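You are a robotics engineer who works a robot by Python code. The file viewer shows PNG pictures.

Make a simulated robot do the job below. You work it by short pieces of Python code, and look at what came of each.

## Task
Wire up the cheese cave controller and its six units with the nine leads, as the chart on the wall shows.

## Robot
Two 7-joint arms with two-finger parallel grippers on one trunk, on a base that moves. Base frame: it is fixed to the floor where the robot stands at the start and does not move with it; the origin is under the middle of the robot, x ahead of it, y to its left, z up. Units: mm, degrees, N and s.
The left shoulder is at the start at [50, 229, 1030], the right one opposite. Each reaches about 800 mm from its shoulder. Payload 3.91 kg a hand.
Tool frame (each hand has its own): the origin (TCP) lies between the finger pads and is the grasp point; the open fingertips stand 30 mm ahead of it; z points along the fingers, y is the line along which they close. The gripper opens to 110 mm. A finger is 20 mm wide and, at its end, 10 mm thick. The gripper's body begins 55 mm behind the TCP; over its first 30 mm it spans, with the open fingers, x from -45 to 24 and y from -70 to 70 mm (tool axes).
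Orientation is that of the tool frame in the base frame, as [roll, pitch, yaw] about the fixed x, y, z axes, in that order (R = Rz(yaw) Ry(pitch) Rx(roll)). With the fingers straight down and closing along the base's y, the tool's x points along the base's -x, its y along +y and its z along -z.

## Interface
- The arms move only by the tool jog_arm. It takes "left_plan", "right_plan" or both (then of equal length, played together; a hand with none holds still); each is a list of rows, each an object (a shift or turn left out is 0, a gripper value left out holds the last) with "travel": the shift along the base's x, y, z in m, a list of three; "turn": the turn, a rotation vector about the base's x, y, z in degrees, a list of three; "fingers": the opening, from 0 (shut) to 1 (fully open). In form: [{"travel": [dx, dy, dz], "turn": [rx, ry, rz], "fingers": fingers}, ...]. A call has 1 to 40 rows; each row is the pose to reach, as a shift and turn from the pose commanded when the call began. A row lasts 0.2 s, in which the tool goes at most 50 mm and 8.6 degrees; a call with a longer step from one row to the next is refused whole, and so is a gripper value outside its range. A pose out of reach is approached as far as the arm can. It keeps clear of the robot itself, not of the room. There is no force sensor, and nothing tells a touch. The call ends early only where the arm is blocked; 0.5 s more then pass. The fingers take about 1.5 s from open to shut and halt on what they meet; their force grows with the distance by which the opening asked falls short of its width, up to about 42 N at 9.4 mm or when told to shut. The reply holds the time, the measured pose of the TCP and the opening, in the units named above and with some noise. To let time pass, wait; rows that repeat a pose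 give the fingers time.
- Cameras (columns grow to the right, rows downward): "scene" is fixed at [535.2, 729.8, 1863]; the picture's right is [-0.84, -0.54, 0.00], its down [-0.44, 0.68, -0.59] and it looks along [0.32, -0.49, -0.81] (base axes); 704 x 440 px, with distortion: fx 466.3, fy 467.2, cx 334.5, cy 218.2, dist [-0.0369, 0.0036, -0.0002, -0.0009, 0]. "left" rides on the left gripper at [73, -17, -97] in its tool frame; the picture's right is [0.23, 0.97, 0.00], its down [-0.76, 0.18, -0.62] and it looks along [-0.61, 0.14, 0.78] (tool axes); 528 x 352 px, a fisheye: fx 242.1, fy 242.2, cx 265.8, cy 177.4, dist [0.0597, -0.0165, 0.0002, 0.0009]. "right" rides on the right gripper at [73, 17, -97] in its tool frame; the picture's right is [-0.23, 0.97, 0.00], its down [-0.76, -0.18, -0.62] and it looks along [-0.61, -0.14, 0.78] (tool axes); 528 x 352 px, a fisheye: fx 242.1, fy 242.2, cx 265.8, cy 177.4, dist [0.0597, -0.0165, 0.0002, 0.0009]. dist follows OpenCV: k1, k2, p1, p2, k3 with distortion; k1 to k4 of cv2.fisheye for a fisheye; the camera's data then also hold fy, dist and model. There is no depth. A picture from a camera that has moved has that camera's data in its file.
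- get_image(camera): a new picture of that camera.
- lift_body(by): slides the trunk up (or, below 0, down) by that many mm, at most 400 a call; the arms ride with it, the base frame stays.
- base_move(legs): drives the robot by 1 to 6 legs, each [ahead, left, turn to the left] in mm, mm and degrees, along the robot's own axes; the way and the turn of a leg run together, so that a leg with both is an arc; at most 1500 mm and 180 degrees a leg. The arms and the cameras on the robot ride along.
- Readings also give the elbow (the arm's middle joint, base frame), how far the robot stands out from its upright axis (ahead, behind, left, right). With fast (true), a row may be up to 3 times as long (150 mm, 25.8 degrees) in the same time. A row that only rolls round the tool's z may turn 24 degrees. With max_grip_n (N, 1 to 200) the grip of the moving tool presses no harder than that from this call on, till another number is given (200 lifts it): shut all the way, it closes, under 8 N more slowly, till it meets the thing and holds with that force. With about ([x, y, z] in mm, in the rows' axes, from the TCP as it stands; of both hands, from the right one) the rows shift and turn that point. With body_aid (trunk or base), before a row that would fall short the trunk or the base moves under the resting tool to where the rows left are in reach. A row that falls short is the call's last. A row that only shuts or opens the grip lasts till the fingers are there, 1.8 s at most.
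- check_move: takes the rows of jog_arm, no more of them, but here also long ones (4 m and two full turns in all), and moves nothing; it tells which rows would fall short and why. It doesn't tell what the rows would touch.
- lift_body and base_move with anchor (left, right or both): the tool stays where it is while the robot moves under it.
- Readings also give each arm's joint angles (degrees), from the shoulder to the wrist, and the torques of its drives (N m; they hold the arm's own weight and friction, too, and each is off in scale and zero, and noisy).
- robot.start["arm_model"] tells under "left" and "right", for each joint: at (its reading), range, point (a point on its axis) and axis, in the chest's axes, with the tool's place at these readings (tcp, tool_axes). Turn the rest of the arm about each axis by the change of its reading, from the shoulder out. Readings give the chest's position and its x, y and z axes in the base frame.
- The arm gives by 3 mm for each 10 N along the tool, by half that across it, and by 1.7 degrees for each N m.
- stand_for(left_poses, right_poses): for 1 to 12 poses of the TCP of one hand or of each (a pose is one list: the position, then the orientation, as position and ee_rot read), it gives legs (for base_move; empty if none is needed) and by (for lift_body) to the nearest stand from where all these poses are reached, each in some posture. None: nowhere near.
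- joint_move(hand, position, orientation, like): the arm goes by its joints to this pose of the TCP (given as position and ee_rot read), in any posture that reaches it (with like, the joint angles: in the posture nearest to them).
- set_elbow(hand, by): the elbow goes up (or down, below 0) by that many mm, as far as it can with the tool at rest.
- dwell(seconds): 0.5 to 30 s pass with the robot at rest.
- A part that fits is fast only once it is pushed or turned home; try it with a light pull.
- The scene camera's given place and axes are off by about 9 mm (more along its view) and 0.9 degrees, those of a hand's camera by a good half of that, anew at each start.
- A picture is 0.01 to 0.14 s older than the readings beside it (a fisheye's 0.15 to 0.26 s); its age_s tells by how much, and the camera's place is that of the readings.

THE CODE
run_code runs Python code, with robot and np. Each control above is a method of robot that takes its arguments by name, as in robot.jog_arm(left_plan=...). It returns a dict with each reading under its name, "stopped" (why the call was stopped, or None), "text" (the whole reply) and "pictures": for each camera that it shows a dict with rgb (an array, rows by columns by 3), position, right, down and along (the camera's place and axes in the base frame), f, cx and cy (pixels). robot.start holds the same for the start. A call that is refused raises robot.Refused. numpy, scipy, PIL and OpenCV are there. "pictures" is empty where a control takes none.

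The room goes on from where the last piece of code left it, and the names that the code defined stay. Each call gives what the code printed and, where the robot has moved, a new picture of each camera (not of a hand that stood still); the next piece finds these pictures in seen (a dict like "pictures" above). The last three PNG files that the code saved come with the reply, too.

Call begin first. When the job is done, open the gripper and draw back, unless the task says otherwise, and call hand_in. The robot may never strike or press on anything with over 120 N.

Request:
begin()

```text
The code runs in /workdir/runs/start0.
t: 0.0
left_position: [444.0, 253.0, 1202.3]
left_ee_rot: [-179.9, -0.1, 180.0]
left_opening: 110.0
left_joint angles: [146.8, 31.6, -117.4, 65.0, 130.5, -115.2, 30.9]
left_joint torques: [10.92, -2.89, 3.61, -3.06, -0.01, 0.02, 0.04]
left_elbow: [207.3, 377.0, 1256.5]
right_position: [394.8, -134.5, 1222.3]
right_ee_rot: [-180.0, -0.1, 179.9]
right_opening: 110.0
right_joint angles: [146.4, 22.9, -104.8, 69.9, -43.0, 115.2, -129.0]
right_joint torques: [9.82, -0.76, 3.97, -2.87, -0.08, 0.16, 0.11]
right_elbow: [216.0, -335.2, 1272.2]
trunk travel left (down, up): [-250.0, 253.0]
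robot x, y, heading: [2.7, 3.8, -0.1]
stands out: [491.0, 295.0, 448.0, 402.0]
chest position: [-1.0, -0.0, 1029.7]
chest axes: [[1.0, 0.0, 0.0], [0.0, 1.0, 0.0], [0.0, 0.0, 1.0]]
at 0 s; pictures: scene, right, left
```

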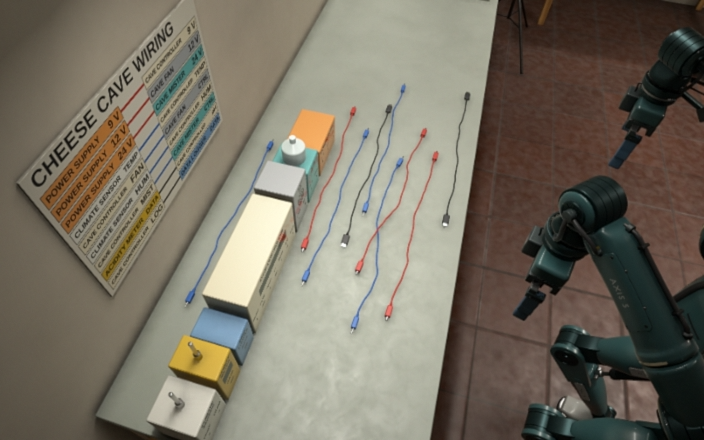

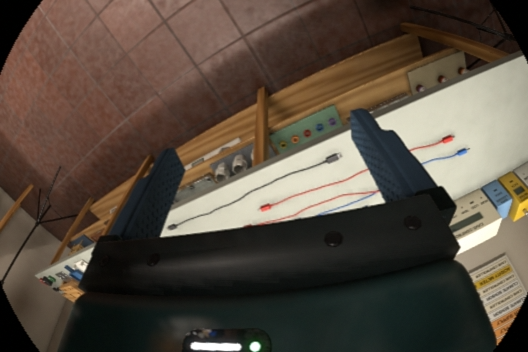

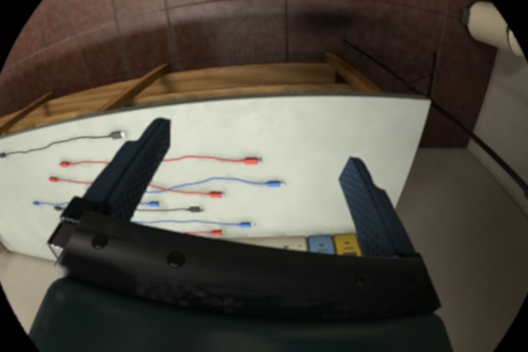

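```python
import numpy as np, cv2, json
from PIL import Image
s=robot.start
for k,v in s.items():
    if k not in('pictures','text'): print(k, v)
for c,p in s['pictures'].items():
    print(c,{k:v for k,v in p.items() if k!='rgb'})
im=s['pictures']['scene']['rgb']
Image.fromarray(im).resize((1408*1,880),Image.LANCZOS).save('a.png')
Image.fromarray(im[0:300,0:240]).resize((960,1200),Image.LANCZOS).save('b.png')
```

```text
stopped None
t 0.0
left_position [444.0, 253.0, 1202.3]
left_ee_rot [-179.9, -0.1, 180.0]
left_opening 110.0
left_joint angles [146.8, 31.6, -117.4, 65.0, 130.5, -115.2, 30.9]
left_joint torques [10.92, -2.89, 3.61, -3.06, -0.01, 0.02, 0.04]
left_elbow [207.3, 377.0, 1256.5]
right_position [394.8, -134.5, 1222.3]
right_ee_rot [-180.0, -0.1, 179.9]
right_opening 110.0
right_joint angles [146.4, 22.9, -104.8, 69.9, -43.0, 115.2, -129.0]
right_joint torques [9.82, -0.76, 3.97, -2.87, -0.08, 0.16, 0.11]
right_elbow [216.0, -335.2, 1272.2]
trunk travel left (down, up) [-250.0, 253.0]
robot x, y, heading [2.7, 3.8, -0.1]
stands out [491.0, 295.0, 448.0, 402.0]
chest position [-1.0, -0.0, 1029.7]
chest axes [[1.0, 0.0, 0.0], [0.0, 1.0, 0.0], [0.0, 0.0, 1.0]]
arm_model {'left': {'at': [146.78, 31.59, -117.4, 65.0, 130.53, -115.17, 30.85], 'range': [[-66.0, 170.0], [-23.0, 147.0], [-147.0, 147.0], [2.0, 144.0], [-164.0, 164.0], [-115.0, 115.0], [-172.0, 172.0]], 'point': [[50.0, 164.6, 0.0], [50.0, 229.0, 0.0], [93.4, 277.7, 66.3], [207.5, 376.3, 223.7], [285.1, 347.6, 276.3], [443.6, 252.9, 363.0], [443.6, 252.9, 308.0]], 'axis': [[0.0, -1.0, 0.0], [-0.8366, 0.0, 0.5478], [-0.4666, -0.5238, -0.7127], [0.6107, 0.392, -0.688], [-0.777, 0.4641, -0.4253], [-0.5129, -0.8584, 0.0002], [0.0001, 0.0002, 1.0]], 'slides': [False, False, False, False, False, False, False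], 'tcp': [443.6, 252.9, 173.0], 'tool_axes': [[-1.0, 0.0001, 0.0001], [0.0001, 1.0, -0.0002], [-0.0001, -0.0002, -1.0]]}, 'right': {'at': [146.42, 22.93, -104.79, 69.88, -43.03, 115.16, -129.03], 'range': [[-66.0, 170.0], [-23.0, 147.0], [-147.0, 147.0], [2.0, 144.0], [-164.0, 164.0], [-115.0, 115.0], [-172.0, 172.0]], 'point': [[50.0, -164.6, 0.0], [50.0, -229.0, 0.0], [97.4, -265.2, 71.4], [216.3, -332.0, 241.3], [277.8, -278.0, 295.4], [394.2, -134.8, 382.3], [394.2, -134.7, 327.3]], 'axis': [[0.0, -1.0, 0.0], [0.8331, 0.0, -0.5531], [0.5094, -0.3896, 0.7673], [-0.7505, 0.2352, 0.6176], [0.5706, 0.7021, 0.426], [-0.7761, 0.6306, 0.0002], [0.0004, 0.0009, -1.0]], 'slides': [False, False, False, False, False, False, False], 'tcp': [394.2, -134.6, 192.3], 'tool_axes': [[-1.0, 0.001, -0.0004], [0.001, 1.0, 0.0009], [0.0004, 0.0009, -1.0]]}}
scene {'position': array([ 535.2,  729.8, 1863. ]), 'right': array([-0.8387, -0.5445,  0.    ]), 'down': array([-0.4415,  0.6801, -0.5852]), 'along': array([ 0.3187, -0.4908, -0.8109]), 'f': 466.3, 'cx': 334.5, 'cy': 218.2, 'fy': 467.2, 'dist': array([-0.0369,  0.0036, -0.0002, -0.0009,  0.    ]), 'model': 'radial', 'age_s': 0.032}
right {'position': array([ 321.2, -116.3, 1318.8]), 'right': array([0.2295, 0.9733, 0.0016]), 'down': array([ 0.7601, -0.1803,  0.6243]), 'along': array([ 0.608 , -0.142 , -0.7811]), 'f': 242.1, 'cx': 265.8, 'cy': 177.4, 'fy': 242.2, 'dist': array([ 0.0597, -0.0165,  0.0002,  0.0009]), 'model': 'fisheye', 'age_s': 0.214}
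left {'position': array([ 370.3,  235.5, 1301.8]), 'right': array([-0.2268,  0.974 ,  0.0018]), 'down': array([0.7627, 0.1765, 0.6222]), 'along': array([ 0.6057,  0.1425, -0.7828]), 'f': 242.1, 'cx': 265.8, 'cy': 177.4, 'fy': 242.2, 'dist': array([ 0.0597, -0.0165,  0.0002,  0.0009]), 'model': 'fisheye', 'age_s': 0.175}
at 0 s; pictures: a.png, b.png
```

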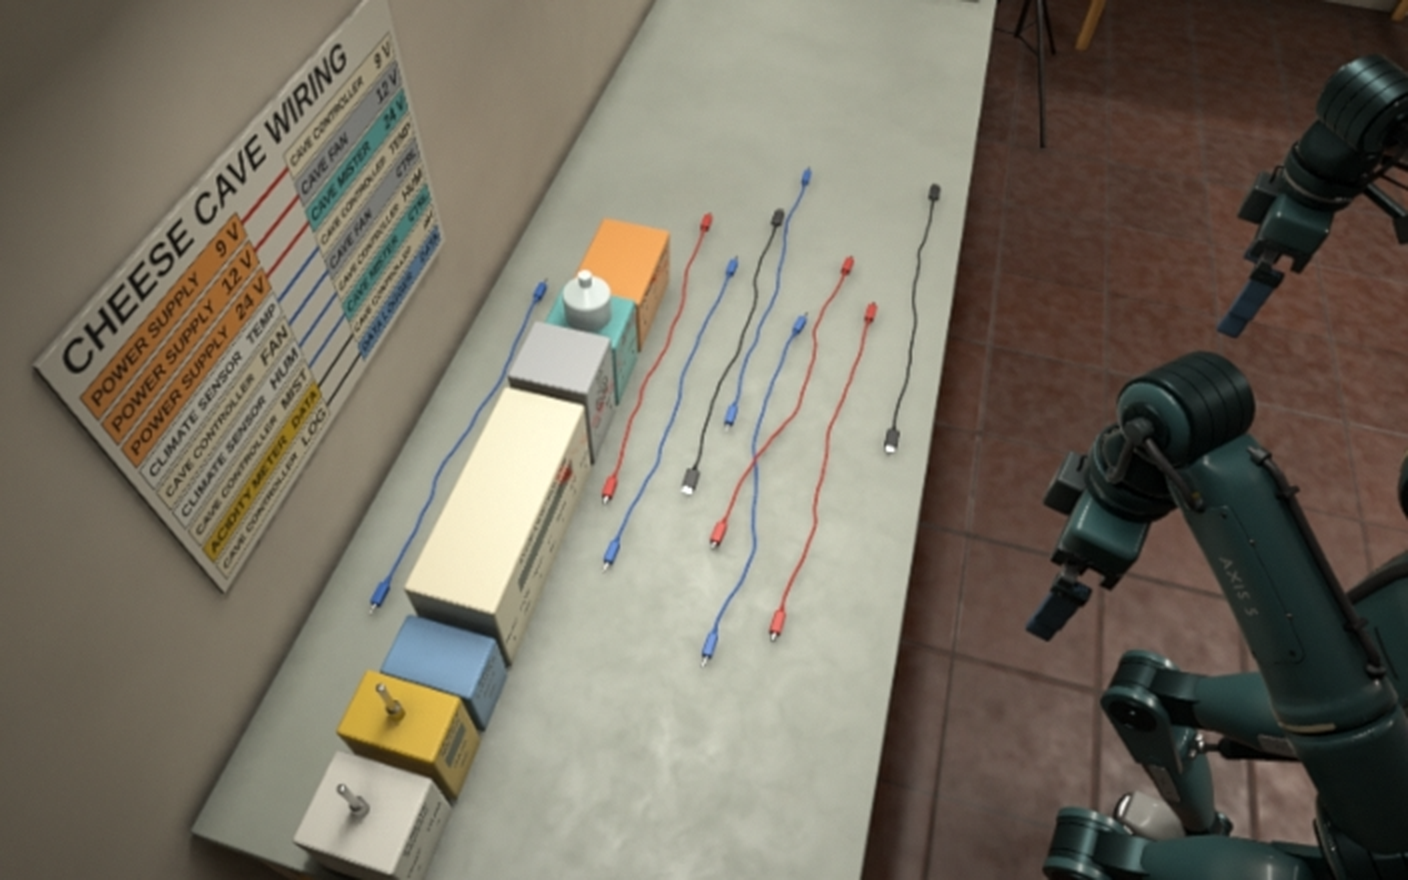

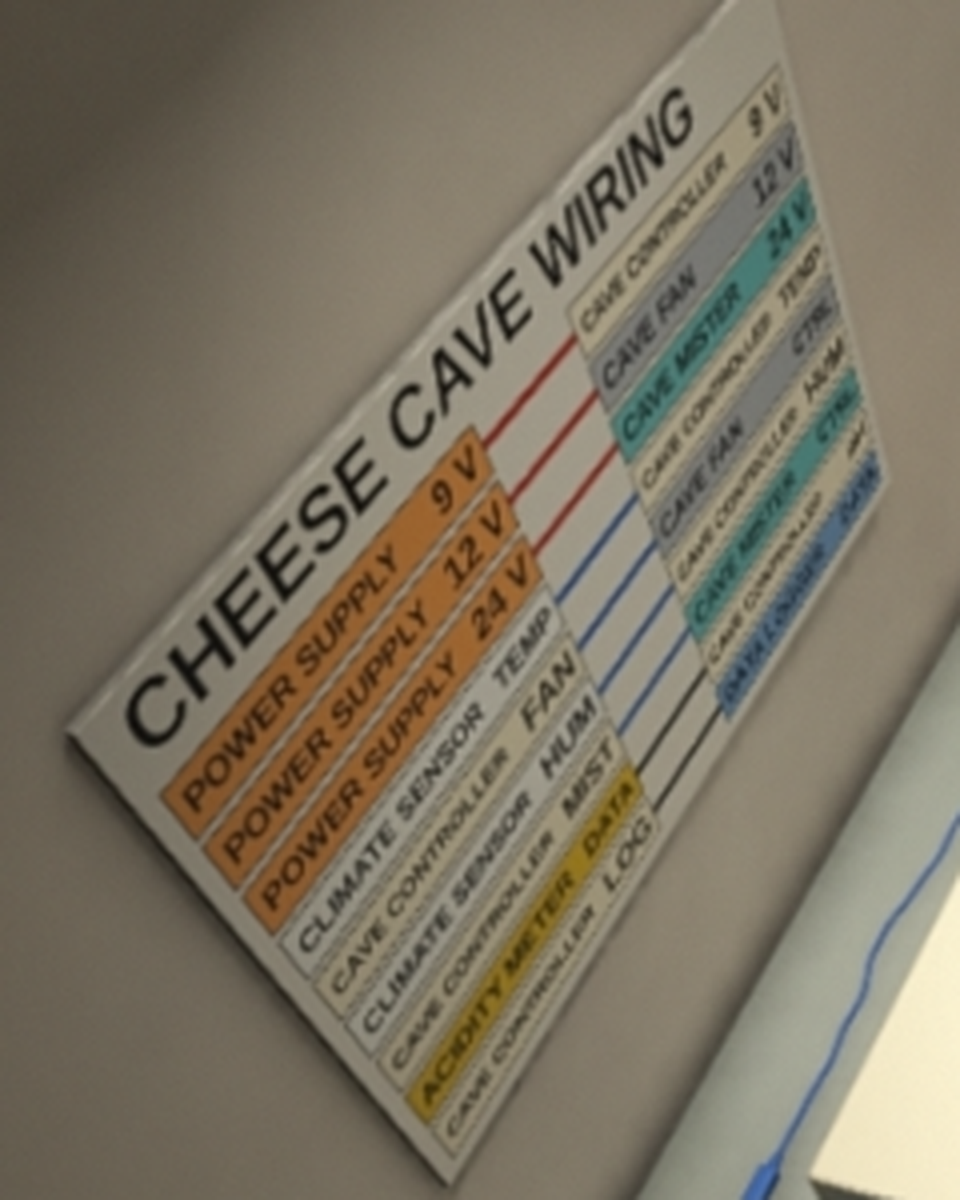

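```python
lib = r'''
import numpy as np, cv2, time
from PIL import Image, ImageDraw
from scipy.spatial.transform import Rotation as Rot
from scipy.optimize import least_squares
def Rm(e): return Rot.from_euler('xyz',e,degrees=True).as_matrix()
def Eu(R): return Rot.from_matrix(R).as_euler('xyz',degrees=True)
def Rv(v): return Rot.from_rotvec(np.array(v,float),degrees=True).as_matrix()
def rv(R): return Rot.from_matrix(R).as_rotvec(degrees=True)
def unit(v): v=np.array(v,float); return v/np.linalg.norm(v)
def camR(p):
    M=np.array([p['right'],p['down'],p['along']],float).T
    u,s,vt=np.linalg.svd(M); return u@vt
def K(p): return np.array([[p['f'],0,p['cx']],[0,p['fy'],p['cy']],[0,0,1.]])
def proj(p,X):
    X=np.atleast_2d(np.array(X,float)); c=(X-p['position'])@camR(p)
    d=np.array(p['dist'],float)
    if p['model']=='fisheye':
        r=np.hypot(c[:,0],c[:,1]); th=np.arctan2(r,c[:,2])
        td=th*(1+d[0]*th**2+d[1]*th**4+d[2]*th**6+d[3]*th**8)
        s=td/np.maximum(r,1e-9)
        return np.c_[p['f']*c[:,0]*s+p['cx'],p['fy']*c[:,1]*s+p['cy']]
    o,_=cv2.projectPoints(c,np.zeros(3),np.zeros(3),K(p),d); return o[:,0]
def ray(p,uv):
    uv=np.atleast_2d(np.array(uv,float)); d=np.array(p['dist'],float)
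    if p['model']=='fisheye':
        x=(uv[:,0]-p['cx'])/p['f']; y=(uv[:,1]-p['cy'])/p['fy']; td=np.hypot(x,y); th=td.copy()
        for i in range(20):
            th=th-(th*(1+d[0]*th**2+d[1]*th**4+d[2]*th**6+d[3]*th**8)-td)/(1+3*d[0]*th**2+5*d[1]*th**4+7*d[2]*th**6+9*d[3]*th**8)
        s=np.sin(th)/np.maximum(td,1e-9); c=np.c_[x*s,y*s,np.cos(th)]
    else:
        n=cv2.undistortPoints(uv[:,None,:],K(p),d)[:,0]; c=np.c_[n,np.ones(len(n))]; c/=np.linalg.norm(c,axis=1)[:,None]
    return c@camR(p).T
def hit(p,uv,val,ax=2):
    r=ray(p,uv); t=(val-p['position'][ax])/r[:,ax]; return np.squeeze(p['position']+r*t[:,None])
def tri(obs):
    A=np.zeros((3,3));b=np.zeros(3)
    for p,uv in obs:
        r=ray(p,uv)[0]; M=np.eye(3)-np.outer(r,r); A+=M; b+=M@p['position']
    X=np.linalg.solve(A,b)
    return X,[np.round(proj(p,X)[0]-uv,1) for p,uv in obs]
def crop(p,box,sc,fn,grid=0,marks=None):
    im=p['rgb'] if isinstance(p,dict) else p
    x0,y0,x1,y1=[int(v) for v in box]
    I=Image.fromarray(im).crop((x0,y0,x1,y1)).resize((int((x1-x0)*sc),int((y1-y0)*sc)),Image.BICUBIC)
    D=ImageDraw.Draw(I)
    if grid:
        for x in range(-(-x0//grid)*grid,x1,grid):
            X=(x+.5-x0)*sc; D.line([(X,0),(X,8)],fill='yellow'); D.text((X+2,8),str(x),fill='yellow')
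        for y in range(-(-y0//grid)*grid,y1,grid):
            Y=(y+.5-y0)*sc; D.line([(0,Y),(8,Y)],fill='yellow'); D.text((10,Y-4),str(y),fill='yellow')
    if marks is not None:
        for u,v in marks:
            X=(u+.5-x0)*sc;Y=(v+.5-y0)*sc; D.line([(X-5,Y),(X+5,Y)],fill='lime'); D.line([(X,Y-5),(X,Y+5)],fill='lime')
    if fn: I.save(fn)
    return I
def ortho(p,org,ex,ey,w,h,res):
    # org: top left, ex: right, ey: down ; size mm ; res px/mm
    xs=(np.arange(int(w*res))+.5)/res; ys=(np.arange(int(h*res))+.5)/res
    X,Y=np.meshgrid(xs,ys); P=np.array(org,float)+X.reshape(-1,1)*np.array(ex,float)+Y.reshape(-1,1)*np.array(ey,float)
    uv=proj(p,P).astype(np.float32).reshape(len(ys),len(xs),2)
    return cv2.remap(p['rgb'],uv[...,0],uv[...,1],cv2.INTER_CUBIC)
def topview(p,z,x0,x1,y0,y1,res,fn=None,grid=50,marks=None):
    # picture: up=+x, left=+y
    I=Image.fromarray(ortho(p,[x1,y1,z],[0,-1,0],[-1,0,0],y1-y0,x1-x0,res)); D=ImageDraw.Draw(I)
    for y in range(int(-(-y0//grid)*grid),int(y1),grid):
        X=(y1-y)*res; D.line([(X,0),(X,8)],fill='magenta'); D.text((X+2,8),str(y),fill='magenta')
        for x in range(int(-(-x0//grid)*grid),int(x1),grid):
            Y=(x1-x)*res; D.ellipse([X-1,Y-1,X+1,Y+1],fill='magenta')
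    for x in range(int(-(-x0//grid)*grid),int(x1),grid):
        Y=(x1-x)*res; D.line([(0,Y),(8,Y)],fill='magenta'); D.text((10,Y-4),str(x),fill='magenta')
    if marks is not None:
        for m in marks:
            X=(y1-m[1])*res;Y=(x1-m[0])*res; D.line([(X-5,Y),(X+5,Y)],fill='lime'); D.line([(X,Y-5),(X,Y+5)],fill='lime')
    if fn: I.save(fn)
    return I
def frontview(p,x,y0,y1,z0,z1,res,fn=None,grid=20,marks=None):
    I=Image.fromarray(ortho(p,[x,y1,z1],[0,-1,0],[0,0,-1],y1-y0,z1-z0,res)); D=ImageDraw.Draw(I)
    for y in range(int(-(-y0//grid)*grid),int(y1),grid):
        X=(y1-y)*res; D.line([(X,0),(X,8)],fill='magenta'); D.text((X+2,8),str(y),fill='magenta')
    for z in range(int(-(-z0//grid)*grid),int(z1),grid):
        Y=(z1-z)*res; D.line([(0,Y),(8,Y)],fill='magenta'); D.text((10,Y-4),str(z),fill='magenta')
    if marks is not None:
        for m in marks:
            X=(y1-m[1])*res;Y=(z1-m[2])*res; D.line([(X-5,Y),(X+5,Y)],fill='lime'); D.line([(X,Y-5),(X,Y+5)],fill='lime')
    if fn: I.save(fn)
    return I
'''
open('lib.py','w').write(lib); exec(lib)
np.set_printoptions(precision=2,suppress=True)
P=s['pictures']
for a in [[(P['scene'],(445,222)),(P['left'],(121,135)),(P['right'],(335,157))],
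          [(P['scene'],(388,314)),(P['left'],(252,161)),(P['right'],(448,139))],
          [(P['scene'],(435,156)),(P['left'],(65,163)),(P['right'],(266,207))],
          [(P['scene'],(355,323)),(P['left'],(274,183)),(P['right'],(463,152))]]:
    print(tri(a))
```

```text
(array([672.03, -31.34, 850.57]), [array([2.1, 1.6]), array([ 2., -0.]), array([-1.4,  3.3])])
(array([673.87, 280.91, 855.31]), [array([1.6, 0.4]), array([ 2.4, -0.7]), array([-1.3,  2.4])])
(array([ 797.29, -233.34,  850.7 ]), [array([2.4, 1.8]), array([2.7, 0.9]), array([-2.1,  2.9])])
(array([724.52, 344.03, 858.35]), [array([1.9, 1.2]), array([2.1, 0. ]), array([-1.6,  2.2])])
at 0 s; pictures: none, as the robot has not moved
```

```python
topview(P['scene'],848,500,1400,-700,800,0.9,'a.png',grid=100)
```

```text
at 0 s; pictures: a.png
```

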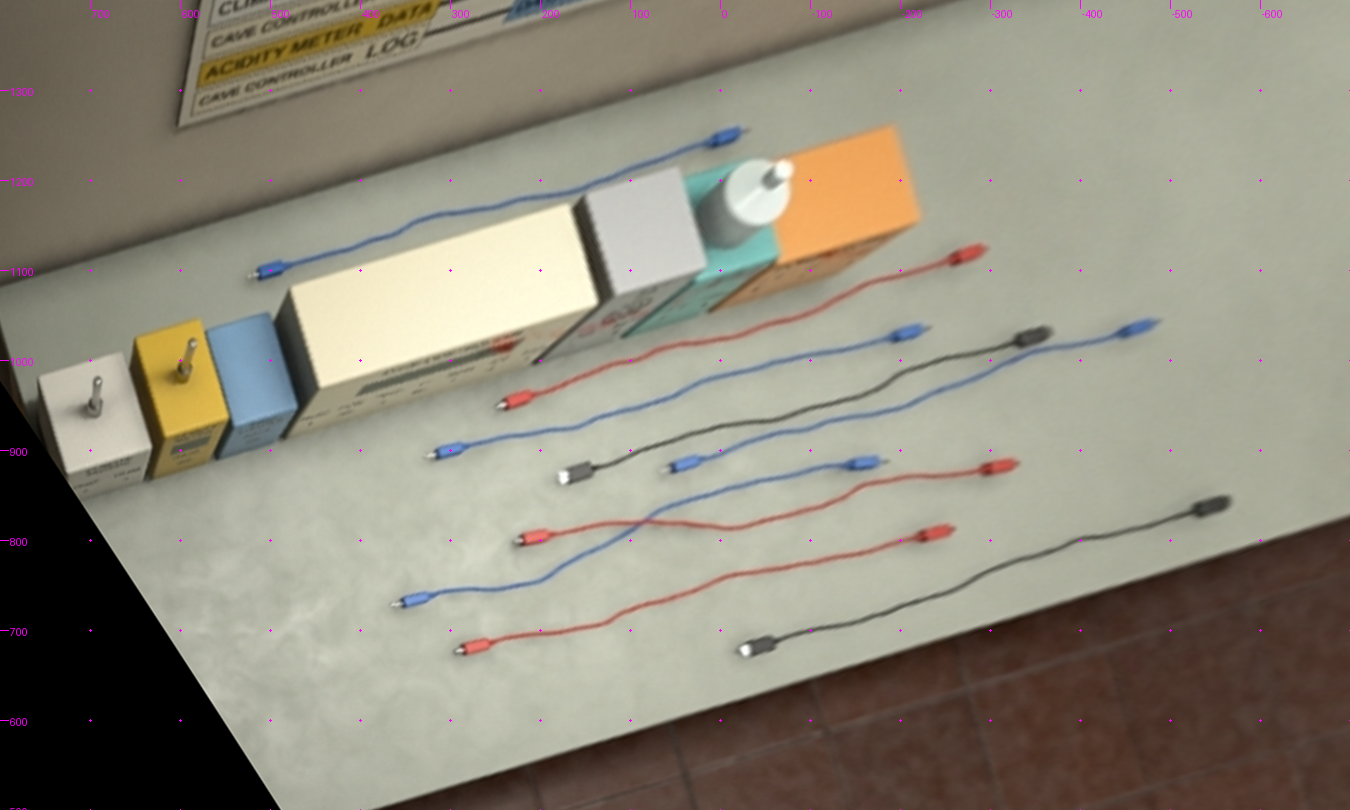

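```python
lib2 = r'''
ANG=16.7
RB=Rv([0,0,ANG])   # bench -> base
def toB(p):
    q=dict(p)
    for k in('position','right','down','along'): q[k]=RB.T@np.array(p[k],float)
    return q
ST={}
def upd(r):
    ST.clear(); ST.update({k:v for k,v in r.items() if k!='pictures'})
    if r.get('stopped'): print('STOPPED',r['stopped'])
    return r
def pose(h,r=None):
    r=r or ST
    return RB.T@np.array(r[h+'_position'],float), RB.T@Rm(r[h+'_ee_rot'])
def show():
    for h in('left','right'):
        p,R=pose(h); print(h,p,Eu(R),'open',ST[h+'_opening'],'q',ST[h+'_joint angles'],'elb',RB.T@np.array(ST[h+'_elbow']))
    b=ST['robot x, y, heading']; print('base',(RB.T@np.array([b[0],b[1],0]))[:2],round(b[2]-ANG,2),'chest',RB.T@np.array(ST['chest position']),'out',ST['stands out'],'t',ST['t'])
def img(c):
    r=robot.get_image(camera=c)
    return r
DOWN=Rm([180,0,180])
def TR(tilt=0,yaw=0,flip=False):
    # fingers down, then tilted towards +u by tilt, then turned about z by yaw
    R=DOWN@Rv([0,0,180]) if flip else DOWN
    return Rv([0,0,yaw])@Rv([0,-tilt,0])@R
'''
exec(lib2); open('lib2.py','w').write(lib2)
r=upd(robot.base_move(legs=[[0,0,16.7]])); print(r['text']); show()
r=robot.get_image(camera='left'); print(r.keys()); print(r['text'])
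```

```text
t: 1.2
left_position: [351.9, 369.2, 1202.3]
left_ee_rot: [-179.8, 0.1, -163.3]
left_opening: 110.0
left_joint angles: [146.8, 31.7, -117.4, 65.0, 130.6, -115.1, 30.9]
left_joint torques: [10.93, -3.15, 3.73, -2.66, 0.01, 0.08, 0.04]
left_elbow: [90.7, 423.8, 1253.5]
right_position: [415.4, -14.4, 1222.2]
right_ee_rot: [-180.0, 0.0, -163.4]
right_opening: 110.0
right_joint angles: [146.4, 22.9, -104.8, 69.8, -43.0, 115.2, -129.0]
right_joint torques: [9.8, -0.56, 3.78, -2.9, -0.12, 0.2, 0.15]
right_elbow: [301.5, -256.7, 1273.1]
trunk travel left (down, up): [-250.0, 253.0]
robot x, y, heading: [3.8, 0.5, 16.6]
stands out: [490.0, 295.0, 449.0, 401.0]
chest position: [-0.3, 0.2, 1030.4]
chest axes: [[0.958, 0.2869, 0.0001], [-0.2869, 0.958, -0.0008], [-0.0003, 0.0008, 1.0]]
left [ 443.15  252.51 1202.3 ] [-179.8    0.1 -180. ] open 110.0 q [146.8, 31.7, -117.4, 65.0, 130.6, -115.1, 30.9] elb [ 208.66  379.86 1253.5 ]
right [ 393.74 -133.16 1222.2 ] [180.    0.  179.9] open 110.0 q [146.4, 22.9, -104.8, 69.8, -43.0, 115.2, -129.0] elb [ 215.02 -332.51 1273.1 ]
base [ 3.78 -0.61] -0.1 chest [  -0.23    0.28 1030.4 ] out [490.0, 295.0, 449.0, 401.0] t 1.2
dict_keys(['stopped', 'text', 'taken', 'pictures'])
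taken
at 1 s; pictures: scene, right, left
```

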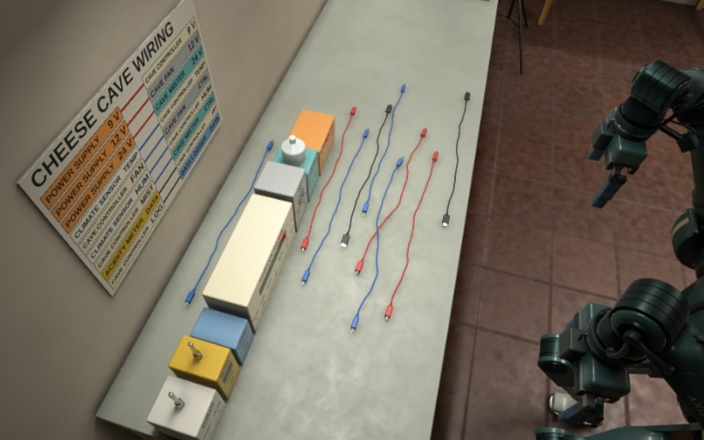

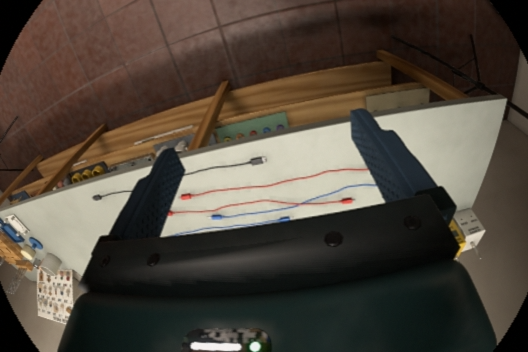

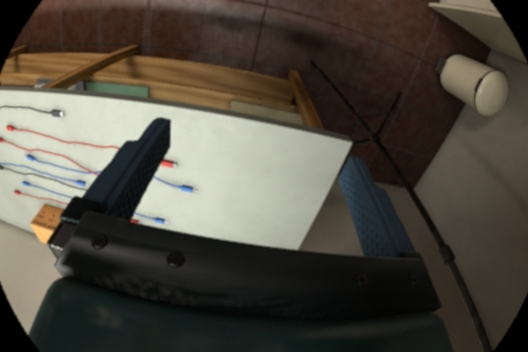

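```python
lib3 = r'''
def rows_for(p0,R0,wps,step=40,astep=7.5,n_each=None):
    # wps: list of (p,R,fingers) in bench frame -> rows relative to p0,R0
    rows=[];pa,Ra=p0,R0
    for i,(p,R,f) in enumerate(wps):
        p=np.array(p,float); w=rv(R@Ra.T)
        n=n_each[i] if n_each else max(1,int(np.ceil(max(np.linalg.norm(p-pa)/step,np.linalg.norm(w)/astep))))
        for k in range(1,n+1):
            t=k/n; pp=pa+(p-pa)*t; RR=Rv(w*t)@Ra
            row={'travel':[float(x) for x in RB@(pp-p0)/1000],'turn':[float(x) for x in RB@rv(RR@R0.T)]}
            if f is not None: row['fingers']=float(f)
            rows.append(row)
        pa,Ra=p,R
    return rows
def jog(h,rows,**kw):
    r=upd(robot.jog_arm(**{h+'_plan':rows},**kw)); return r
def path(h,wps,step=40,astep=7.5,check=True,**kw):
    p0,R0=pose(h)
    wps=[(w[0],w[1] if len(w)>1 and w[1] is not None else R0,w[2] if len(w)>2 else None) for w in wps]
    rows=rows_for(p0,R0,wps,step,astep)
    assert len(rows)<=40,len(rows)
    r=jog(h,rows,**kw)
    p,R=pose(h); e=np.linalg.norm(p-wps[-1][0]); a=np.linalg.norm(rv(R@wps[-1][1].T))
    if e>3 or a>1.5: print('!! off target',h,p-wps[-1][0],a, r['text'][:400])
    return r
def goto(h,p,R=None,f=None,**kw): return path(h,[(p,R,f)],**kw)
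def rel(h,d=(0,0,0),w=(0,0,0),f=None,step=40,astep=7.5,**kw):
    rows=rows_for(np.zeros(3),np.eye(3),[(d,Rv(w),f)],step,astep)
    return jog(h,rows,**kw)
def chk(h,wps):
    p0,R0=pose(h)
    wps=[(w[0],w[1] if len(w)>1 and w[1] is not None else R0,None) for w in wps]
    rows=rows_for(p0,R0,wps,45,8)
    return robot.check_move(**{h+'_plan':rows})
def pic(c): return toB(robot.get_image(camera=c)['pictures'][c])
def sv(p,fn,sc=2,rot=False):
    im=p['rgb'][::-1,::-1] if rot else p['rgb']
    Image.fromarray(np.ascontiguousarray(im)).resize((int(im.shape[1]*sc),int(im.shape[0]*sc)),Image.BICUBIC).save(fn)
'''
exec(lib3); open('lib3.py','w').write(lib3)
S0=toB(P['scene'])
print(chk('right',[([400,-100,1150],TR(-35))]))
```

```text
{'stopped': None, 'text': 'right hand would fall short: row 4, 5 (row 4: joint 3, 6 at its end (1 is at the shoulder); short by 14.0 mm and 7.0 degrees; the last pose is in reach with the trunk moved by 50.0 mm; with body_aid the robot looks for a place from which the rows are in reach)', 'right hand would fall short': 'row 4, 5 (row 4: joint 3, 6 at its end (1 is at the shoulder); short by 14.0 mm and 7.0 degrees; the last pose is in reach with the trunk moved by 50.0 mm; with body_aid the robot looks for a place from which the rows are in reach)', 'pictures': {}}
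at 1 s; pictures: scene
```

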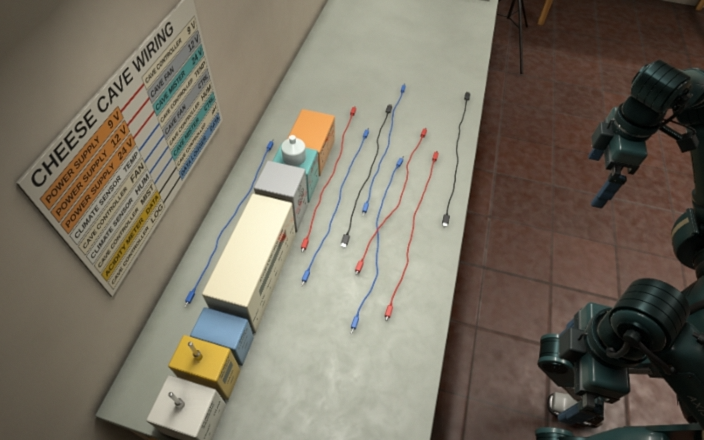

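```python
r=upd(robot.lift_body(by=150,anchor='both')); show()
print(chk('right',[([400,-100,1150],TR(-35))])['text'])
goto('right',[400,-100,1150],TR(-35)); show()
p=pic('right'); sv(p,'a.png',2,True)
```

```text
left [ 443.45  253.15 1202.  ] [180.    0.1 179.9] open 110.0 q [140.8, 44.2, -122.1, 93.2, 124.3, -95.3, 40.3] elb [ 206.84  433.65 1356.6 ]
right [ 393.49 -135.38 1221.7 ] [179.9   0.  179.9] open 110.0 q [139.1, 33.6, -109.8, 99.2, -49.4, 93.9, -120.1] elb [ 229.48 -385.92 1377.4 ]
base [ 3.78 -0.61] -0.1 chest [   0.1    -0.03 1178.  ] out [492.0, 295.0, 507.0, 453.0] t 3.9
every row is in reach
left [ 444.73  252.55 1203.7 ] [180.    0.1 180. ] open 110.0 q [140.8, 44.3, -122.1, 93.2, 124.3, -95.2, 40.3] elb [ 206.27  433.51 1353.5 ]
right [ 400.06 -100.61 1150.  ] [-179.9  -35.3 -180. ] open 110.0 q [119.7, 21.5, -112.3, 79.9, -32.8, 107.0, -125.1] elb [ 310.48 -326.8  1319.7 ]
base [ 3.78 -0.61] -0.1 chest [   0.27   -0.5  1179.7 ] out [568.0, 295.0, 507.0, 397.0] t 5.4
at 5 s; pictures: scene, right, a.png
```

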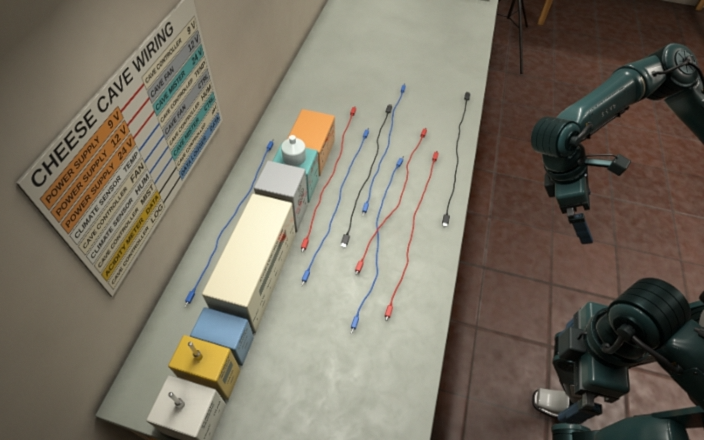

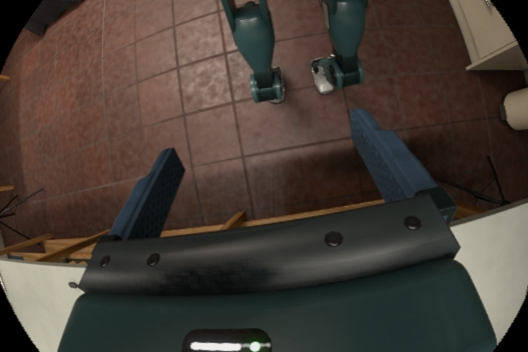

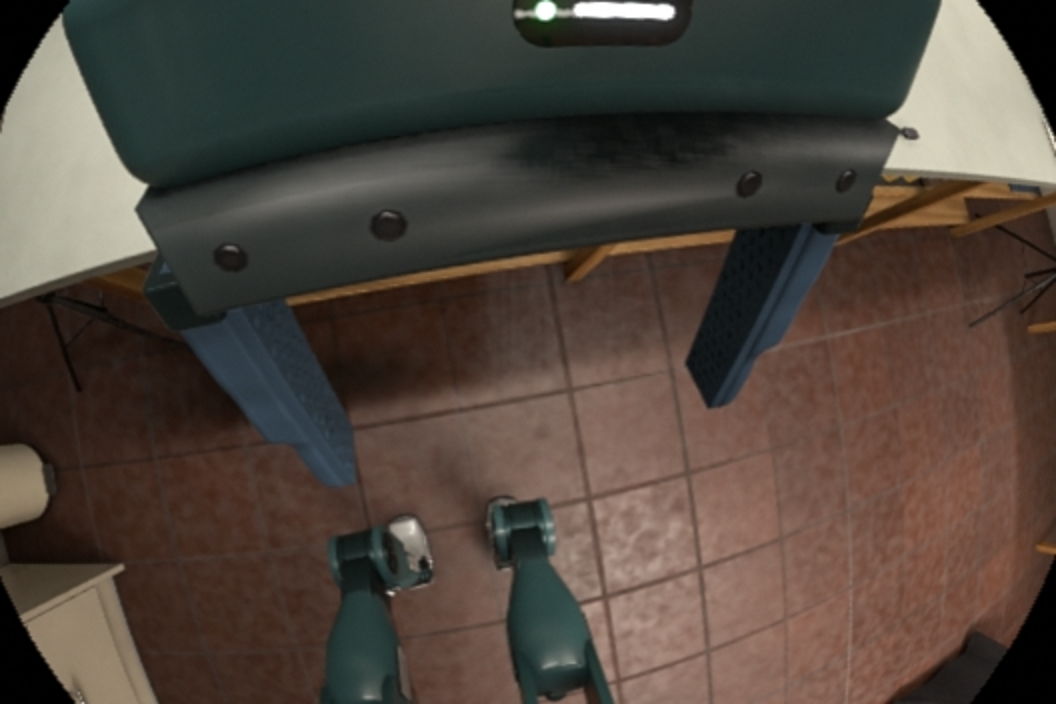

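```python
pA=p
goto('right',[420,-130,1000],TR(-50)); 
pB=pic('right'); 
crop(pA,(130,0,400,180),4,'a.png',20); crop(pB,(0,0,528,352),2,'b.png',40)
show()
```

```text
!! off target right [-2.04 -0.72  2.6 ] 0.12120366190424713 t: 6.6
left_position: [353.2, 369.8, 1203.8]
left_ee_rot: [-180.0, 0.1, -163.3]
left_opening: 110.0
left_joint angles: [140.7, 44.3, -122.2, 93.4, 124.2, -95.0, 40.4]
left_joint torques: [10.86, -3.55, 4.97, -3.11, -0.01, 0.02, 0.04]
left_elbow: [72.9, 473.8, 1354.9]
right_position: [437.9, -5.1, 1002.6]
right_ee_rot: [-179.9, -49.9, -163.4]
right_opening: 110.0
right_joint angles: [99.4, 19.0, -1
left [ 444.57  252.71 1203.8 ] [180.    0.1 180. ] open 110.0 q [140.7, 44.3, -122.2, 93.4, 124.2, -95.0, 40.4] elb [ 205.98  432.87 1354.9 ]
right [ 417.96 -130.72 1002.6 ] [-179.9  -49.9  179.9] open 110.0 q [99.4, 19.0, -118.5, 68.9, -37.6, 107.2, -136.6] elb [ 347.73 -315.43 1219.5 ]
base [ 3.78 -0.61] -0.1 chest [   0.22    1.08 1181.8 ] out [620.0, 295.0, 507.0, 388.0] t 6.6
at 7 s; pictures: scene, right, a.png, b.png
```

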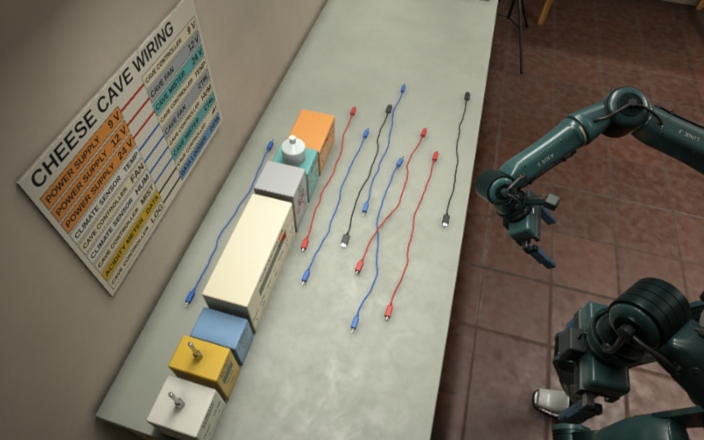

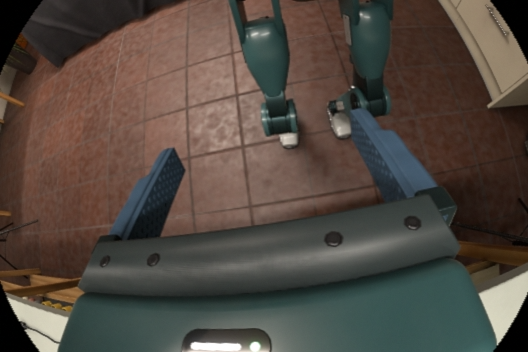

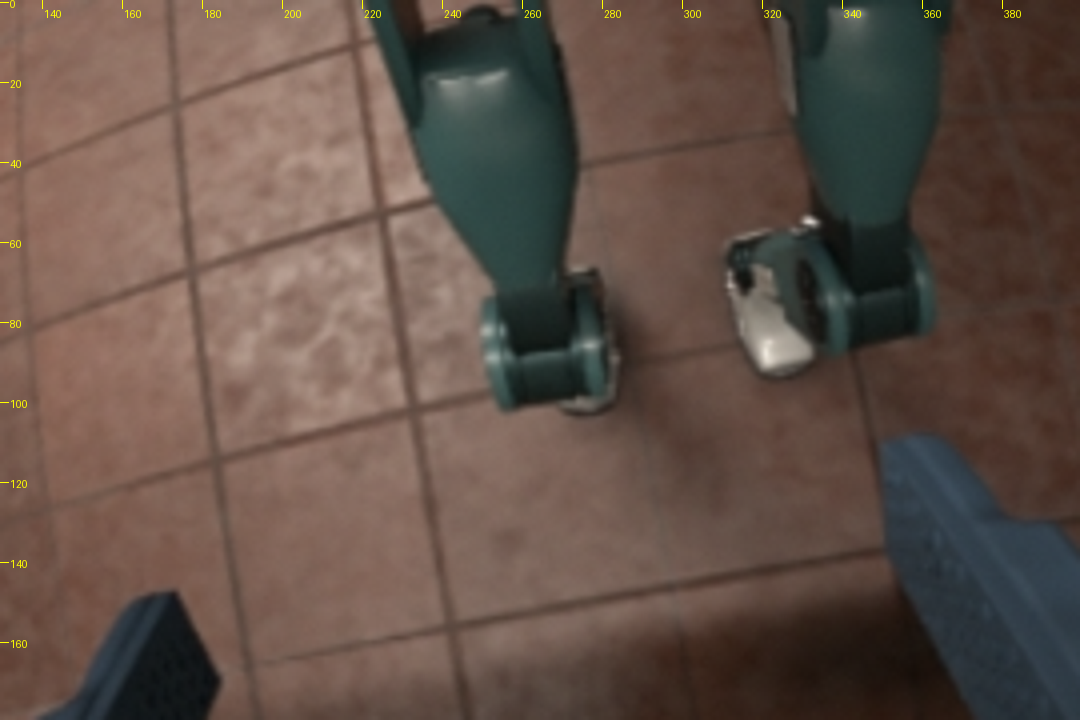

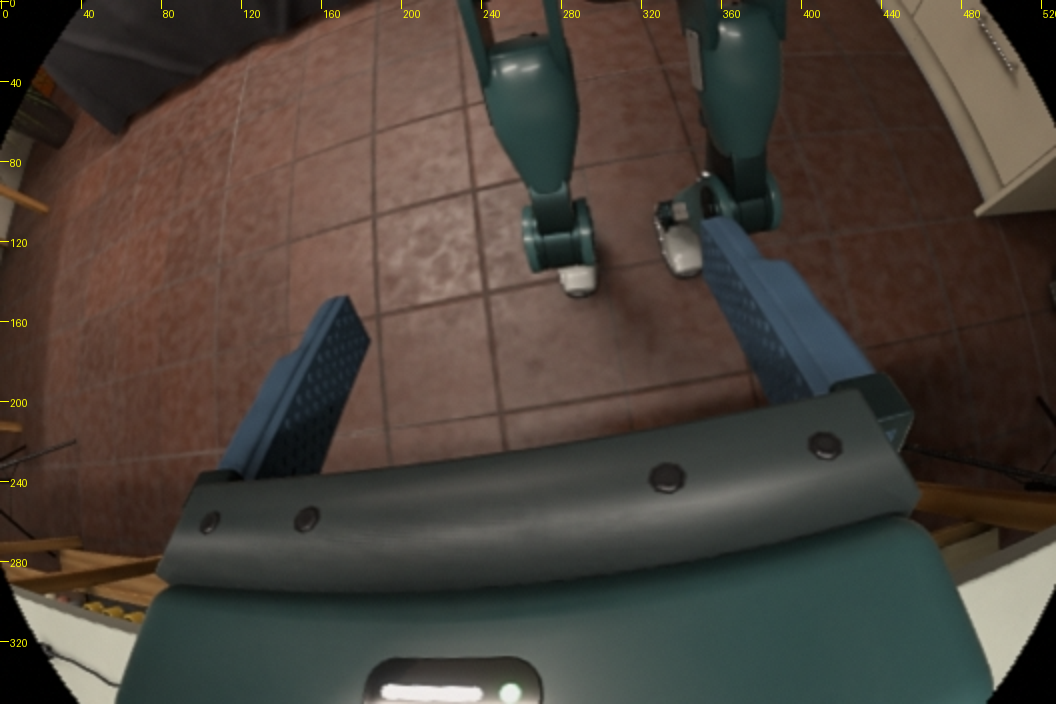

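```python
print('knee',tri([(pA,(266,98)),(pB,(279,131))]))
print('toe',hit(pA,(276,102),20),hit(pB,(289,147),20),hit(pA,(324,93),20))
print('bench leg foot',hit(pA,(243,212),0))
L0=toB(P['left']);R0_=toB(P['right'])
print('leg foot start',hit(R0_,(263,88),0),hit(L0,(165,66),0),hit(L0,(329,56),0),hit(R0_,(405,26),0))
print('shelf edge', [hit(pA,(300,210),z) for z in(100,200,300,400)],[hit(R0_,(300,75),z) for z in(100,200,300,400)])
topview(S0,848,500,1400,-900,600,0.9,'a.png',grid=100)
crop(R0_,(100,0,528,220),3,'b.png',20)
```

```text
knee (array([ 145.71, -153.66,  390.88]), [array([ 0., -0.]), array([-0., -0.])])
toe [  73.32 -135.63   20.  ] [  84.57 -141.27   20.  ] [ 74.71 119.87  20.  ]
bench leg foot [ 616.45 -425.44    0.  ]
leg foot start [ 630.98 -424.82    0.  ] [ 644.4  -444.17    0.  ] [663.87 438.93   0.  ] [656.87 448.48   0.  ]
shelf edge [array([ 635.49, -115.27,  100.  ]), array([ 615.01, -112.62,  200.  ]), array([ 594.52, -109.97,  300.  ]), array([ 574.04, -107.32,  400.  ])] [array([ 634.64, -210.76,  100.  ]), array([ 605.07, -210.18,  200.  ]), array([ 575.5, -209.6,  300. ]), array([ 545.93, -209.02,  400.  ])]
at 7 s; pictures: a.png, b.png
```

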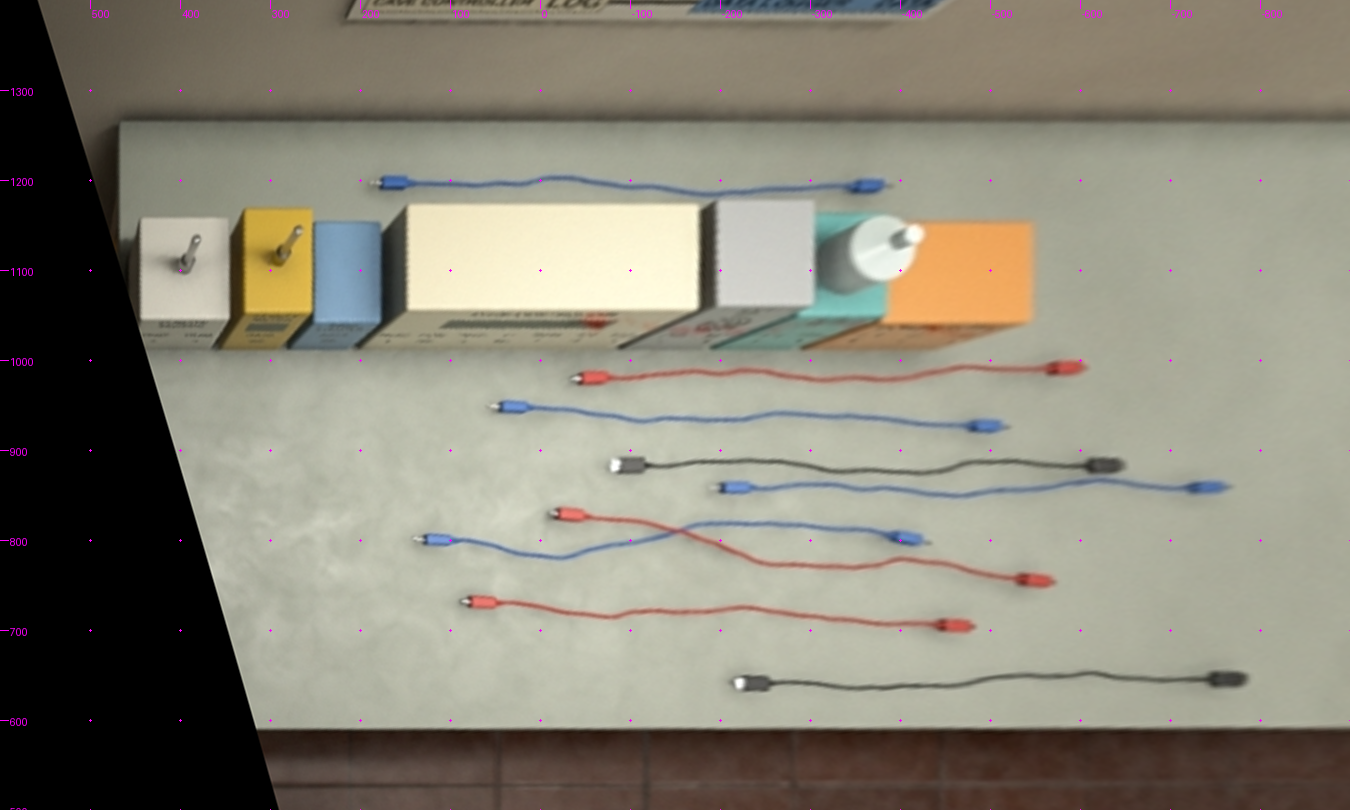

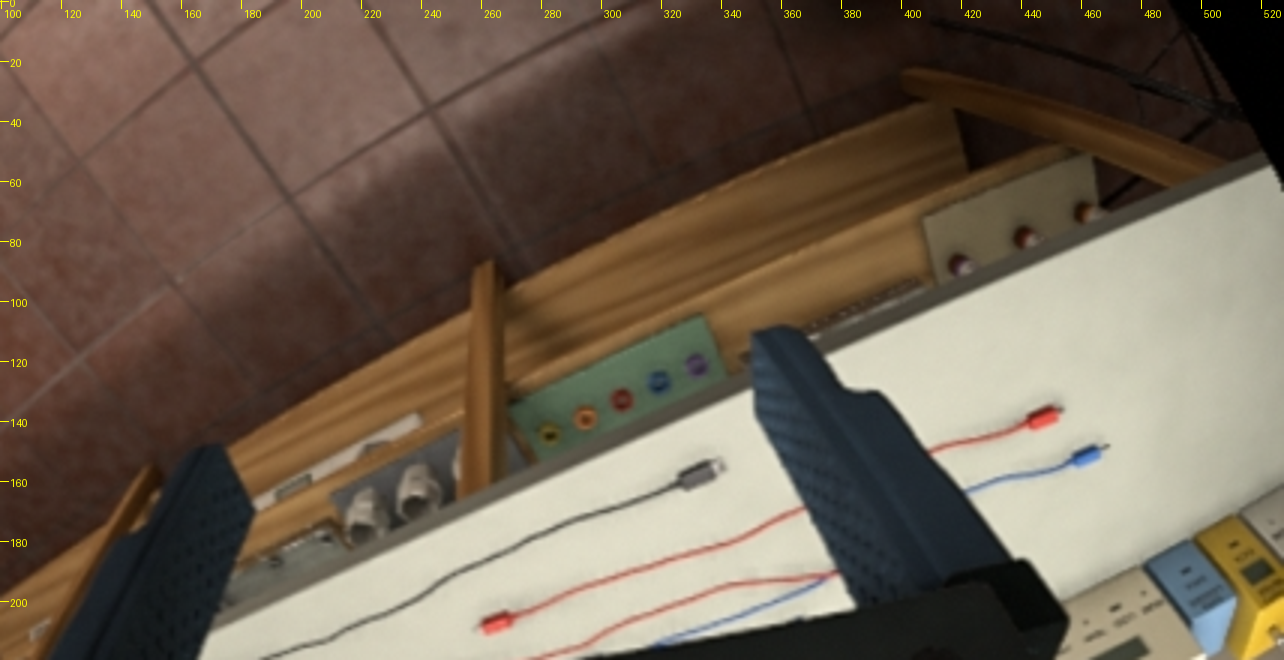

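```python
goto('right',[400,-150,1150],TR(0)); goto('right',[480,-200,1100],TR(35))
goto('left',[480,200,1100],TR(35))
r=upd(robot.base_move(legs=[[330,0,0]])); show()
```

```text
!! off target right [ 0.74  3.98 -1.9 ] 0.4999999999999999 t: 8.4
left_position: [353.2, 369.9, 1203.8]
left_ee_rot: [-180.0, 0.1, -163.3]
left_opening: 110.0
left_joint angles: [140.8, 44.3, -122.1, 93.2, 124.3, -95.2, 40.3]
left_joint torques: [11.18, -3.85, 5.2, -3.11, -0.06, 0.09, 0.07]
left_elbow: [74.2, 471.8, 1353.9]
right_position: [425.8, -24.7, 1148.1]
right_ee_rot: [-180.0, 0.5, -163.3]
right_opening: 110.0
right_joint angles: [134.2, 37.0, -11
!! off target right [ 2.67 -1.81  0.6 ] 0.3605550008177769 t: 9.7
left_position: [353.6, 369.6, 1203.9]
left_ee_rot: [-180.0, 0.1, -163.3]
left_opening: 110.0
left_joint angles: [140.8, 44.2, -122.1, 93.1, 124.3, -95.3, 40.3]
left_joint torques: [10.85, -4.04, 4.81, -2.84, -0.03, 0.03, 0.06]
left_elbow: [76.0, 473.1, 1355.1]
right_position: [520.3, -54.6, 1100.6]
right_ee_rot: [-180.0, 34.7, -163.1]
right_opening: 110.0
right_joint angles: [132.9, 48.5, -
!! off target left [-2.28  0.69 -2.3 ] 0.31622772989362924 t: 11.1
left_position: [399.9, 329.5, 1097.7]
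left_ee_rot: [180.0, 35.1, -163.6]
left_opening: 110.0
left_joint angles: [132.5, 49.2, -124.4, 122.7, 77.9, -63.2, 74.7]
left_joint torques: [10.63, -2.94, 5.15, -1.96, -0.57, 0.13, 0.03]
left_elbow: [77.3, 495.0, 1313.7]
right_position: [519.9, -56.0, 1101.9]
right_ee_rot: [-179.9, 34.7, -163.1]
right_opening: 110.0
right_joint angles: [133.1, 48.6, 
left [ 809.91  201.67 1097.5 ] [179.9  35.  179.8] open 110.0 q [132.5, 49.1, -124.4, 122.6, 78.0, -63.2, 74.6] elb [ 549.08  451.77 1317.1 ]
right [ 814.96 -202.22 1100.4 ] [-179.7   34.6 -179.8] open 110.0 q [133.1, 48.6, -125.0, 121.2, -100.7, 62.8, -106.7] elb [ 550.15 -449.45 1315.5 ]
base [336.33   3.29] 0.2 chest [ 332.79    0.18 1177.6 ] out [508.0, 295.0, 522.0, 520.0] t 13.5
at 14 s; pictures: scene, right, left
```

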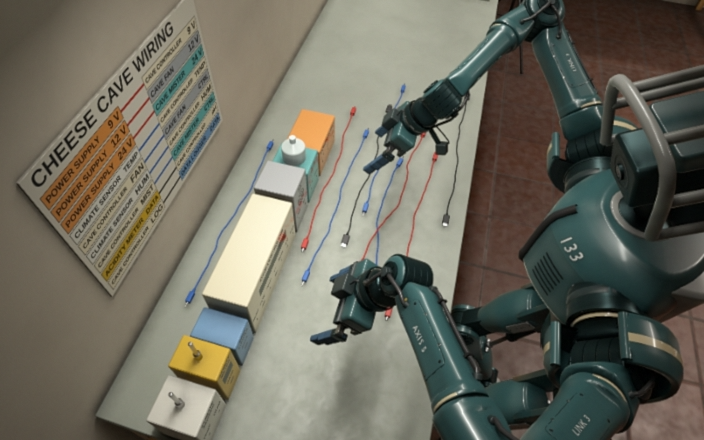

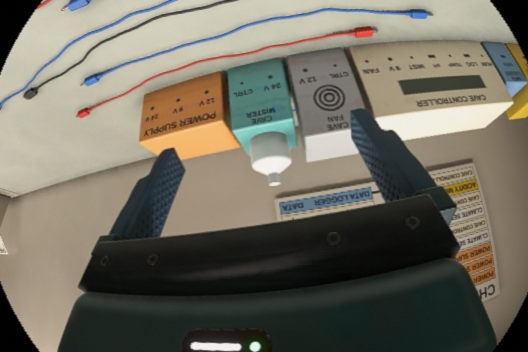

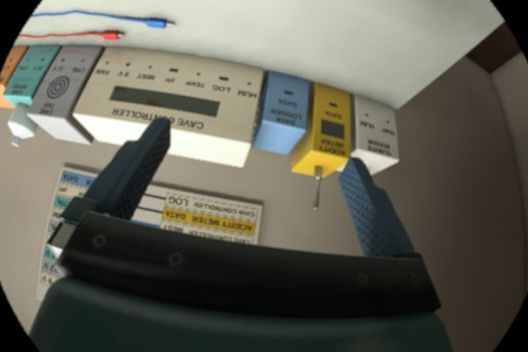

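```python
def settle(t=0.5): return upd(robot.dwell(seconds=t))
A=[]
for i in range(6):
    settle(); A.append(np.r_[pose('left')[0],Eu(pose('left')[1]@TR(35).T),pose('right')[0],RB.T@np.array(ST['chest position'])])
print(np.array(A))
goto('left',[940,100,930],TR(35)); goto('right',[940,-300,930],TR(35)); 
A=[]
for i in range(6):
    A.append(np.r_[pose('left')[0],pose('right')[0],RB.T@np.array(ST['chest position'])]); settle()
print(np.array(A)); show()
pl=pic('left');pr=pic('right')
sv(pl,'a.png',2.5,True); sv(pr,'b.png',2.5,True)
```

```text
[[ 810.01  201.64 1097.8    -0.      0.     -0.2   815.06 -202.25 1100.7
   332.79    0.18 1177.6 ]
 [ 810.01  201.64 1097.8    -0.      0.     -0.2   815.06 -202.25 1100.7
   332.79    0.18 1177.6 ]
 [ 810.01  201.64 1097.8    -0.      0.     -0.2   815.06 -202.25 1100.7
   332.79    0.18 1177.6 ]
 [ 810.01  201.64 1097.8    -0.      0.     -0.2   815.06 -202.25 1100.7
   332.79    0.18 1177.6 ]
 [ 810.01  201.64 1097.8    -0.      0.     -0.2   815.06 -202.25 1100.7
   332.79    0.18 1177.6 ]
 [ 810.01  201.64 1097.8    -0.      0.     -0.2   815.06 -202.25 1100.7
   332.79    0.18 1177.6 ]]
!! off target left [-0.4  -3.01  0.5 ] 0.2560964632493532 t: 18.2
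left_position: [872.1, 362.9, 930.5]
left_ee_rot: [179.9, 35.0, -163.6]
left_opening: 110.0
left_joint angles: [102.0, 18.5, -125.1, 85.0, 65.4, -48.7, 82.7]
left_joint torques: [15.28, 0.38, 5.38, -1.45, -0.55, 0.23, 0.1]
left_elbow: [559.4, 491.6, 1228.7]
right_position: [839.4, 40.7, 1100.5]
right_ee_rot: [-179.8, 34.6, -163.0]
right_opening: 110.0
right_joint angles: [133.2, 48.6, -124
[[ 939.53   97.11  930.8   937.61 -299.05  930.1   331.82   -0.26 1179.7 ]
 [ 939.57   96.89  930.8   937.74 -298.98  930.4   331.98   -0.42 1179.7 ]
 [ 939.57   96.89  930.9   937.71 -299.07  930.5   331.89   -0.39 1179.7 ]
 [ 939.57   96.89  930.9   937.71 -299.07  930.5   331.89   -0.39 1179.7 ]
 [ 939.6    96.99  930.9   937.71 -299.07  930.5   331.89   -0.39 1179.7 ]
 [ 939.6    96.99  930.9   937.74 -298.98  930.5   331.89   -0.39 1179.7 ]]
left [939.57  96.89 930.9 ] [179.9  34.9 179.8] open 110.0 q [102.0, 18.6, -125.1, 85.1, 65.2, -48.6, 82.9] elb [ 679.29  313.   1230.4 ]
right [ 937.74 -298.98  930.5 ] [-179.8   34.9 -179.7] open 110.0 q [100.1, 48.5, -122.2, 89.2, -114.1, 41.1, -123.3] elb [ 598.92 -449.05 1206.8 ]
base [336.84   3.24] 0.2 chest [ 331.89   -0.39 1179.7 ] out [633.0, 295.0, 385.0, 522.0] t 23.0
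at 23 s; pictures: scene, right, left, a.png, b.png
```

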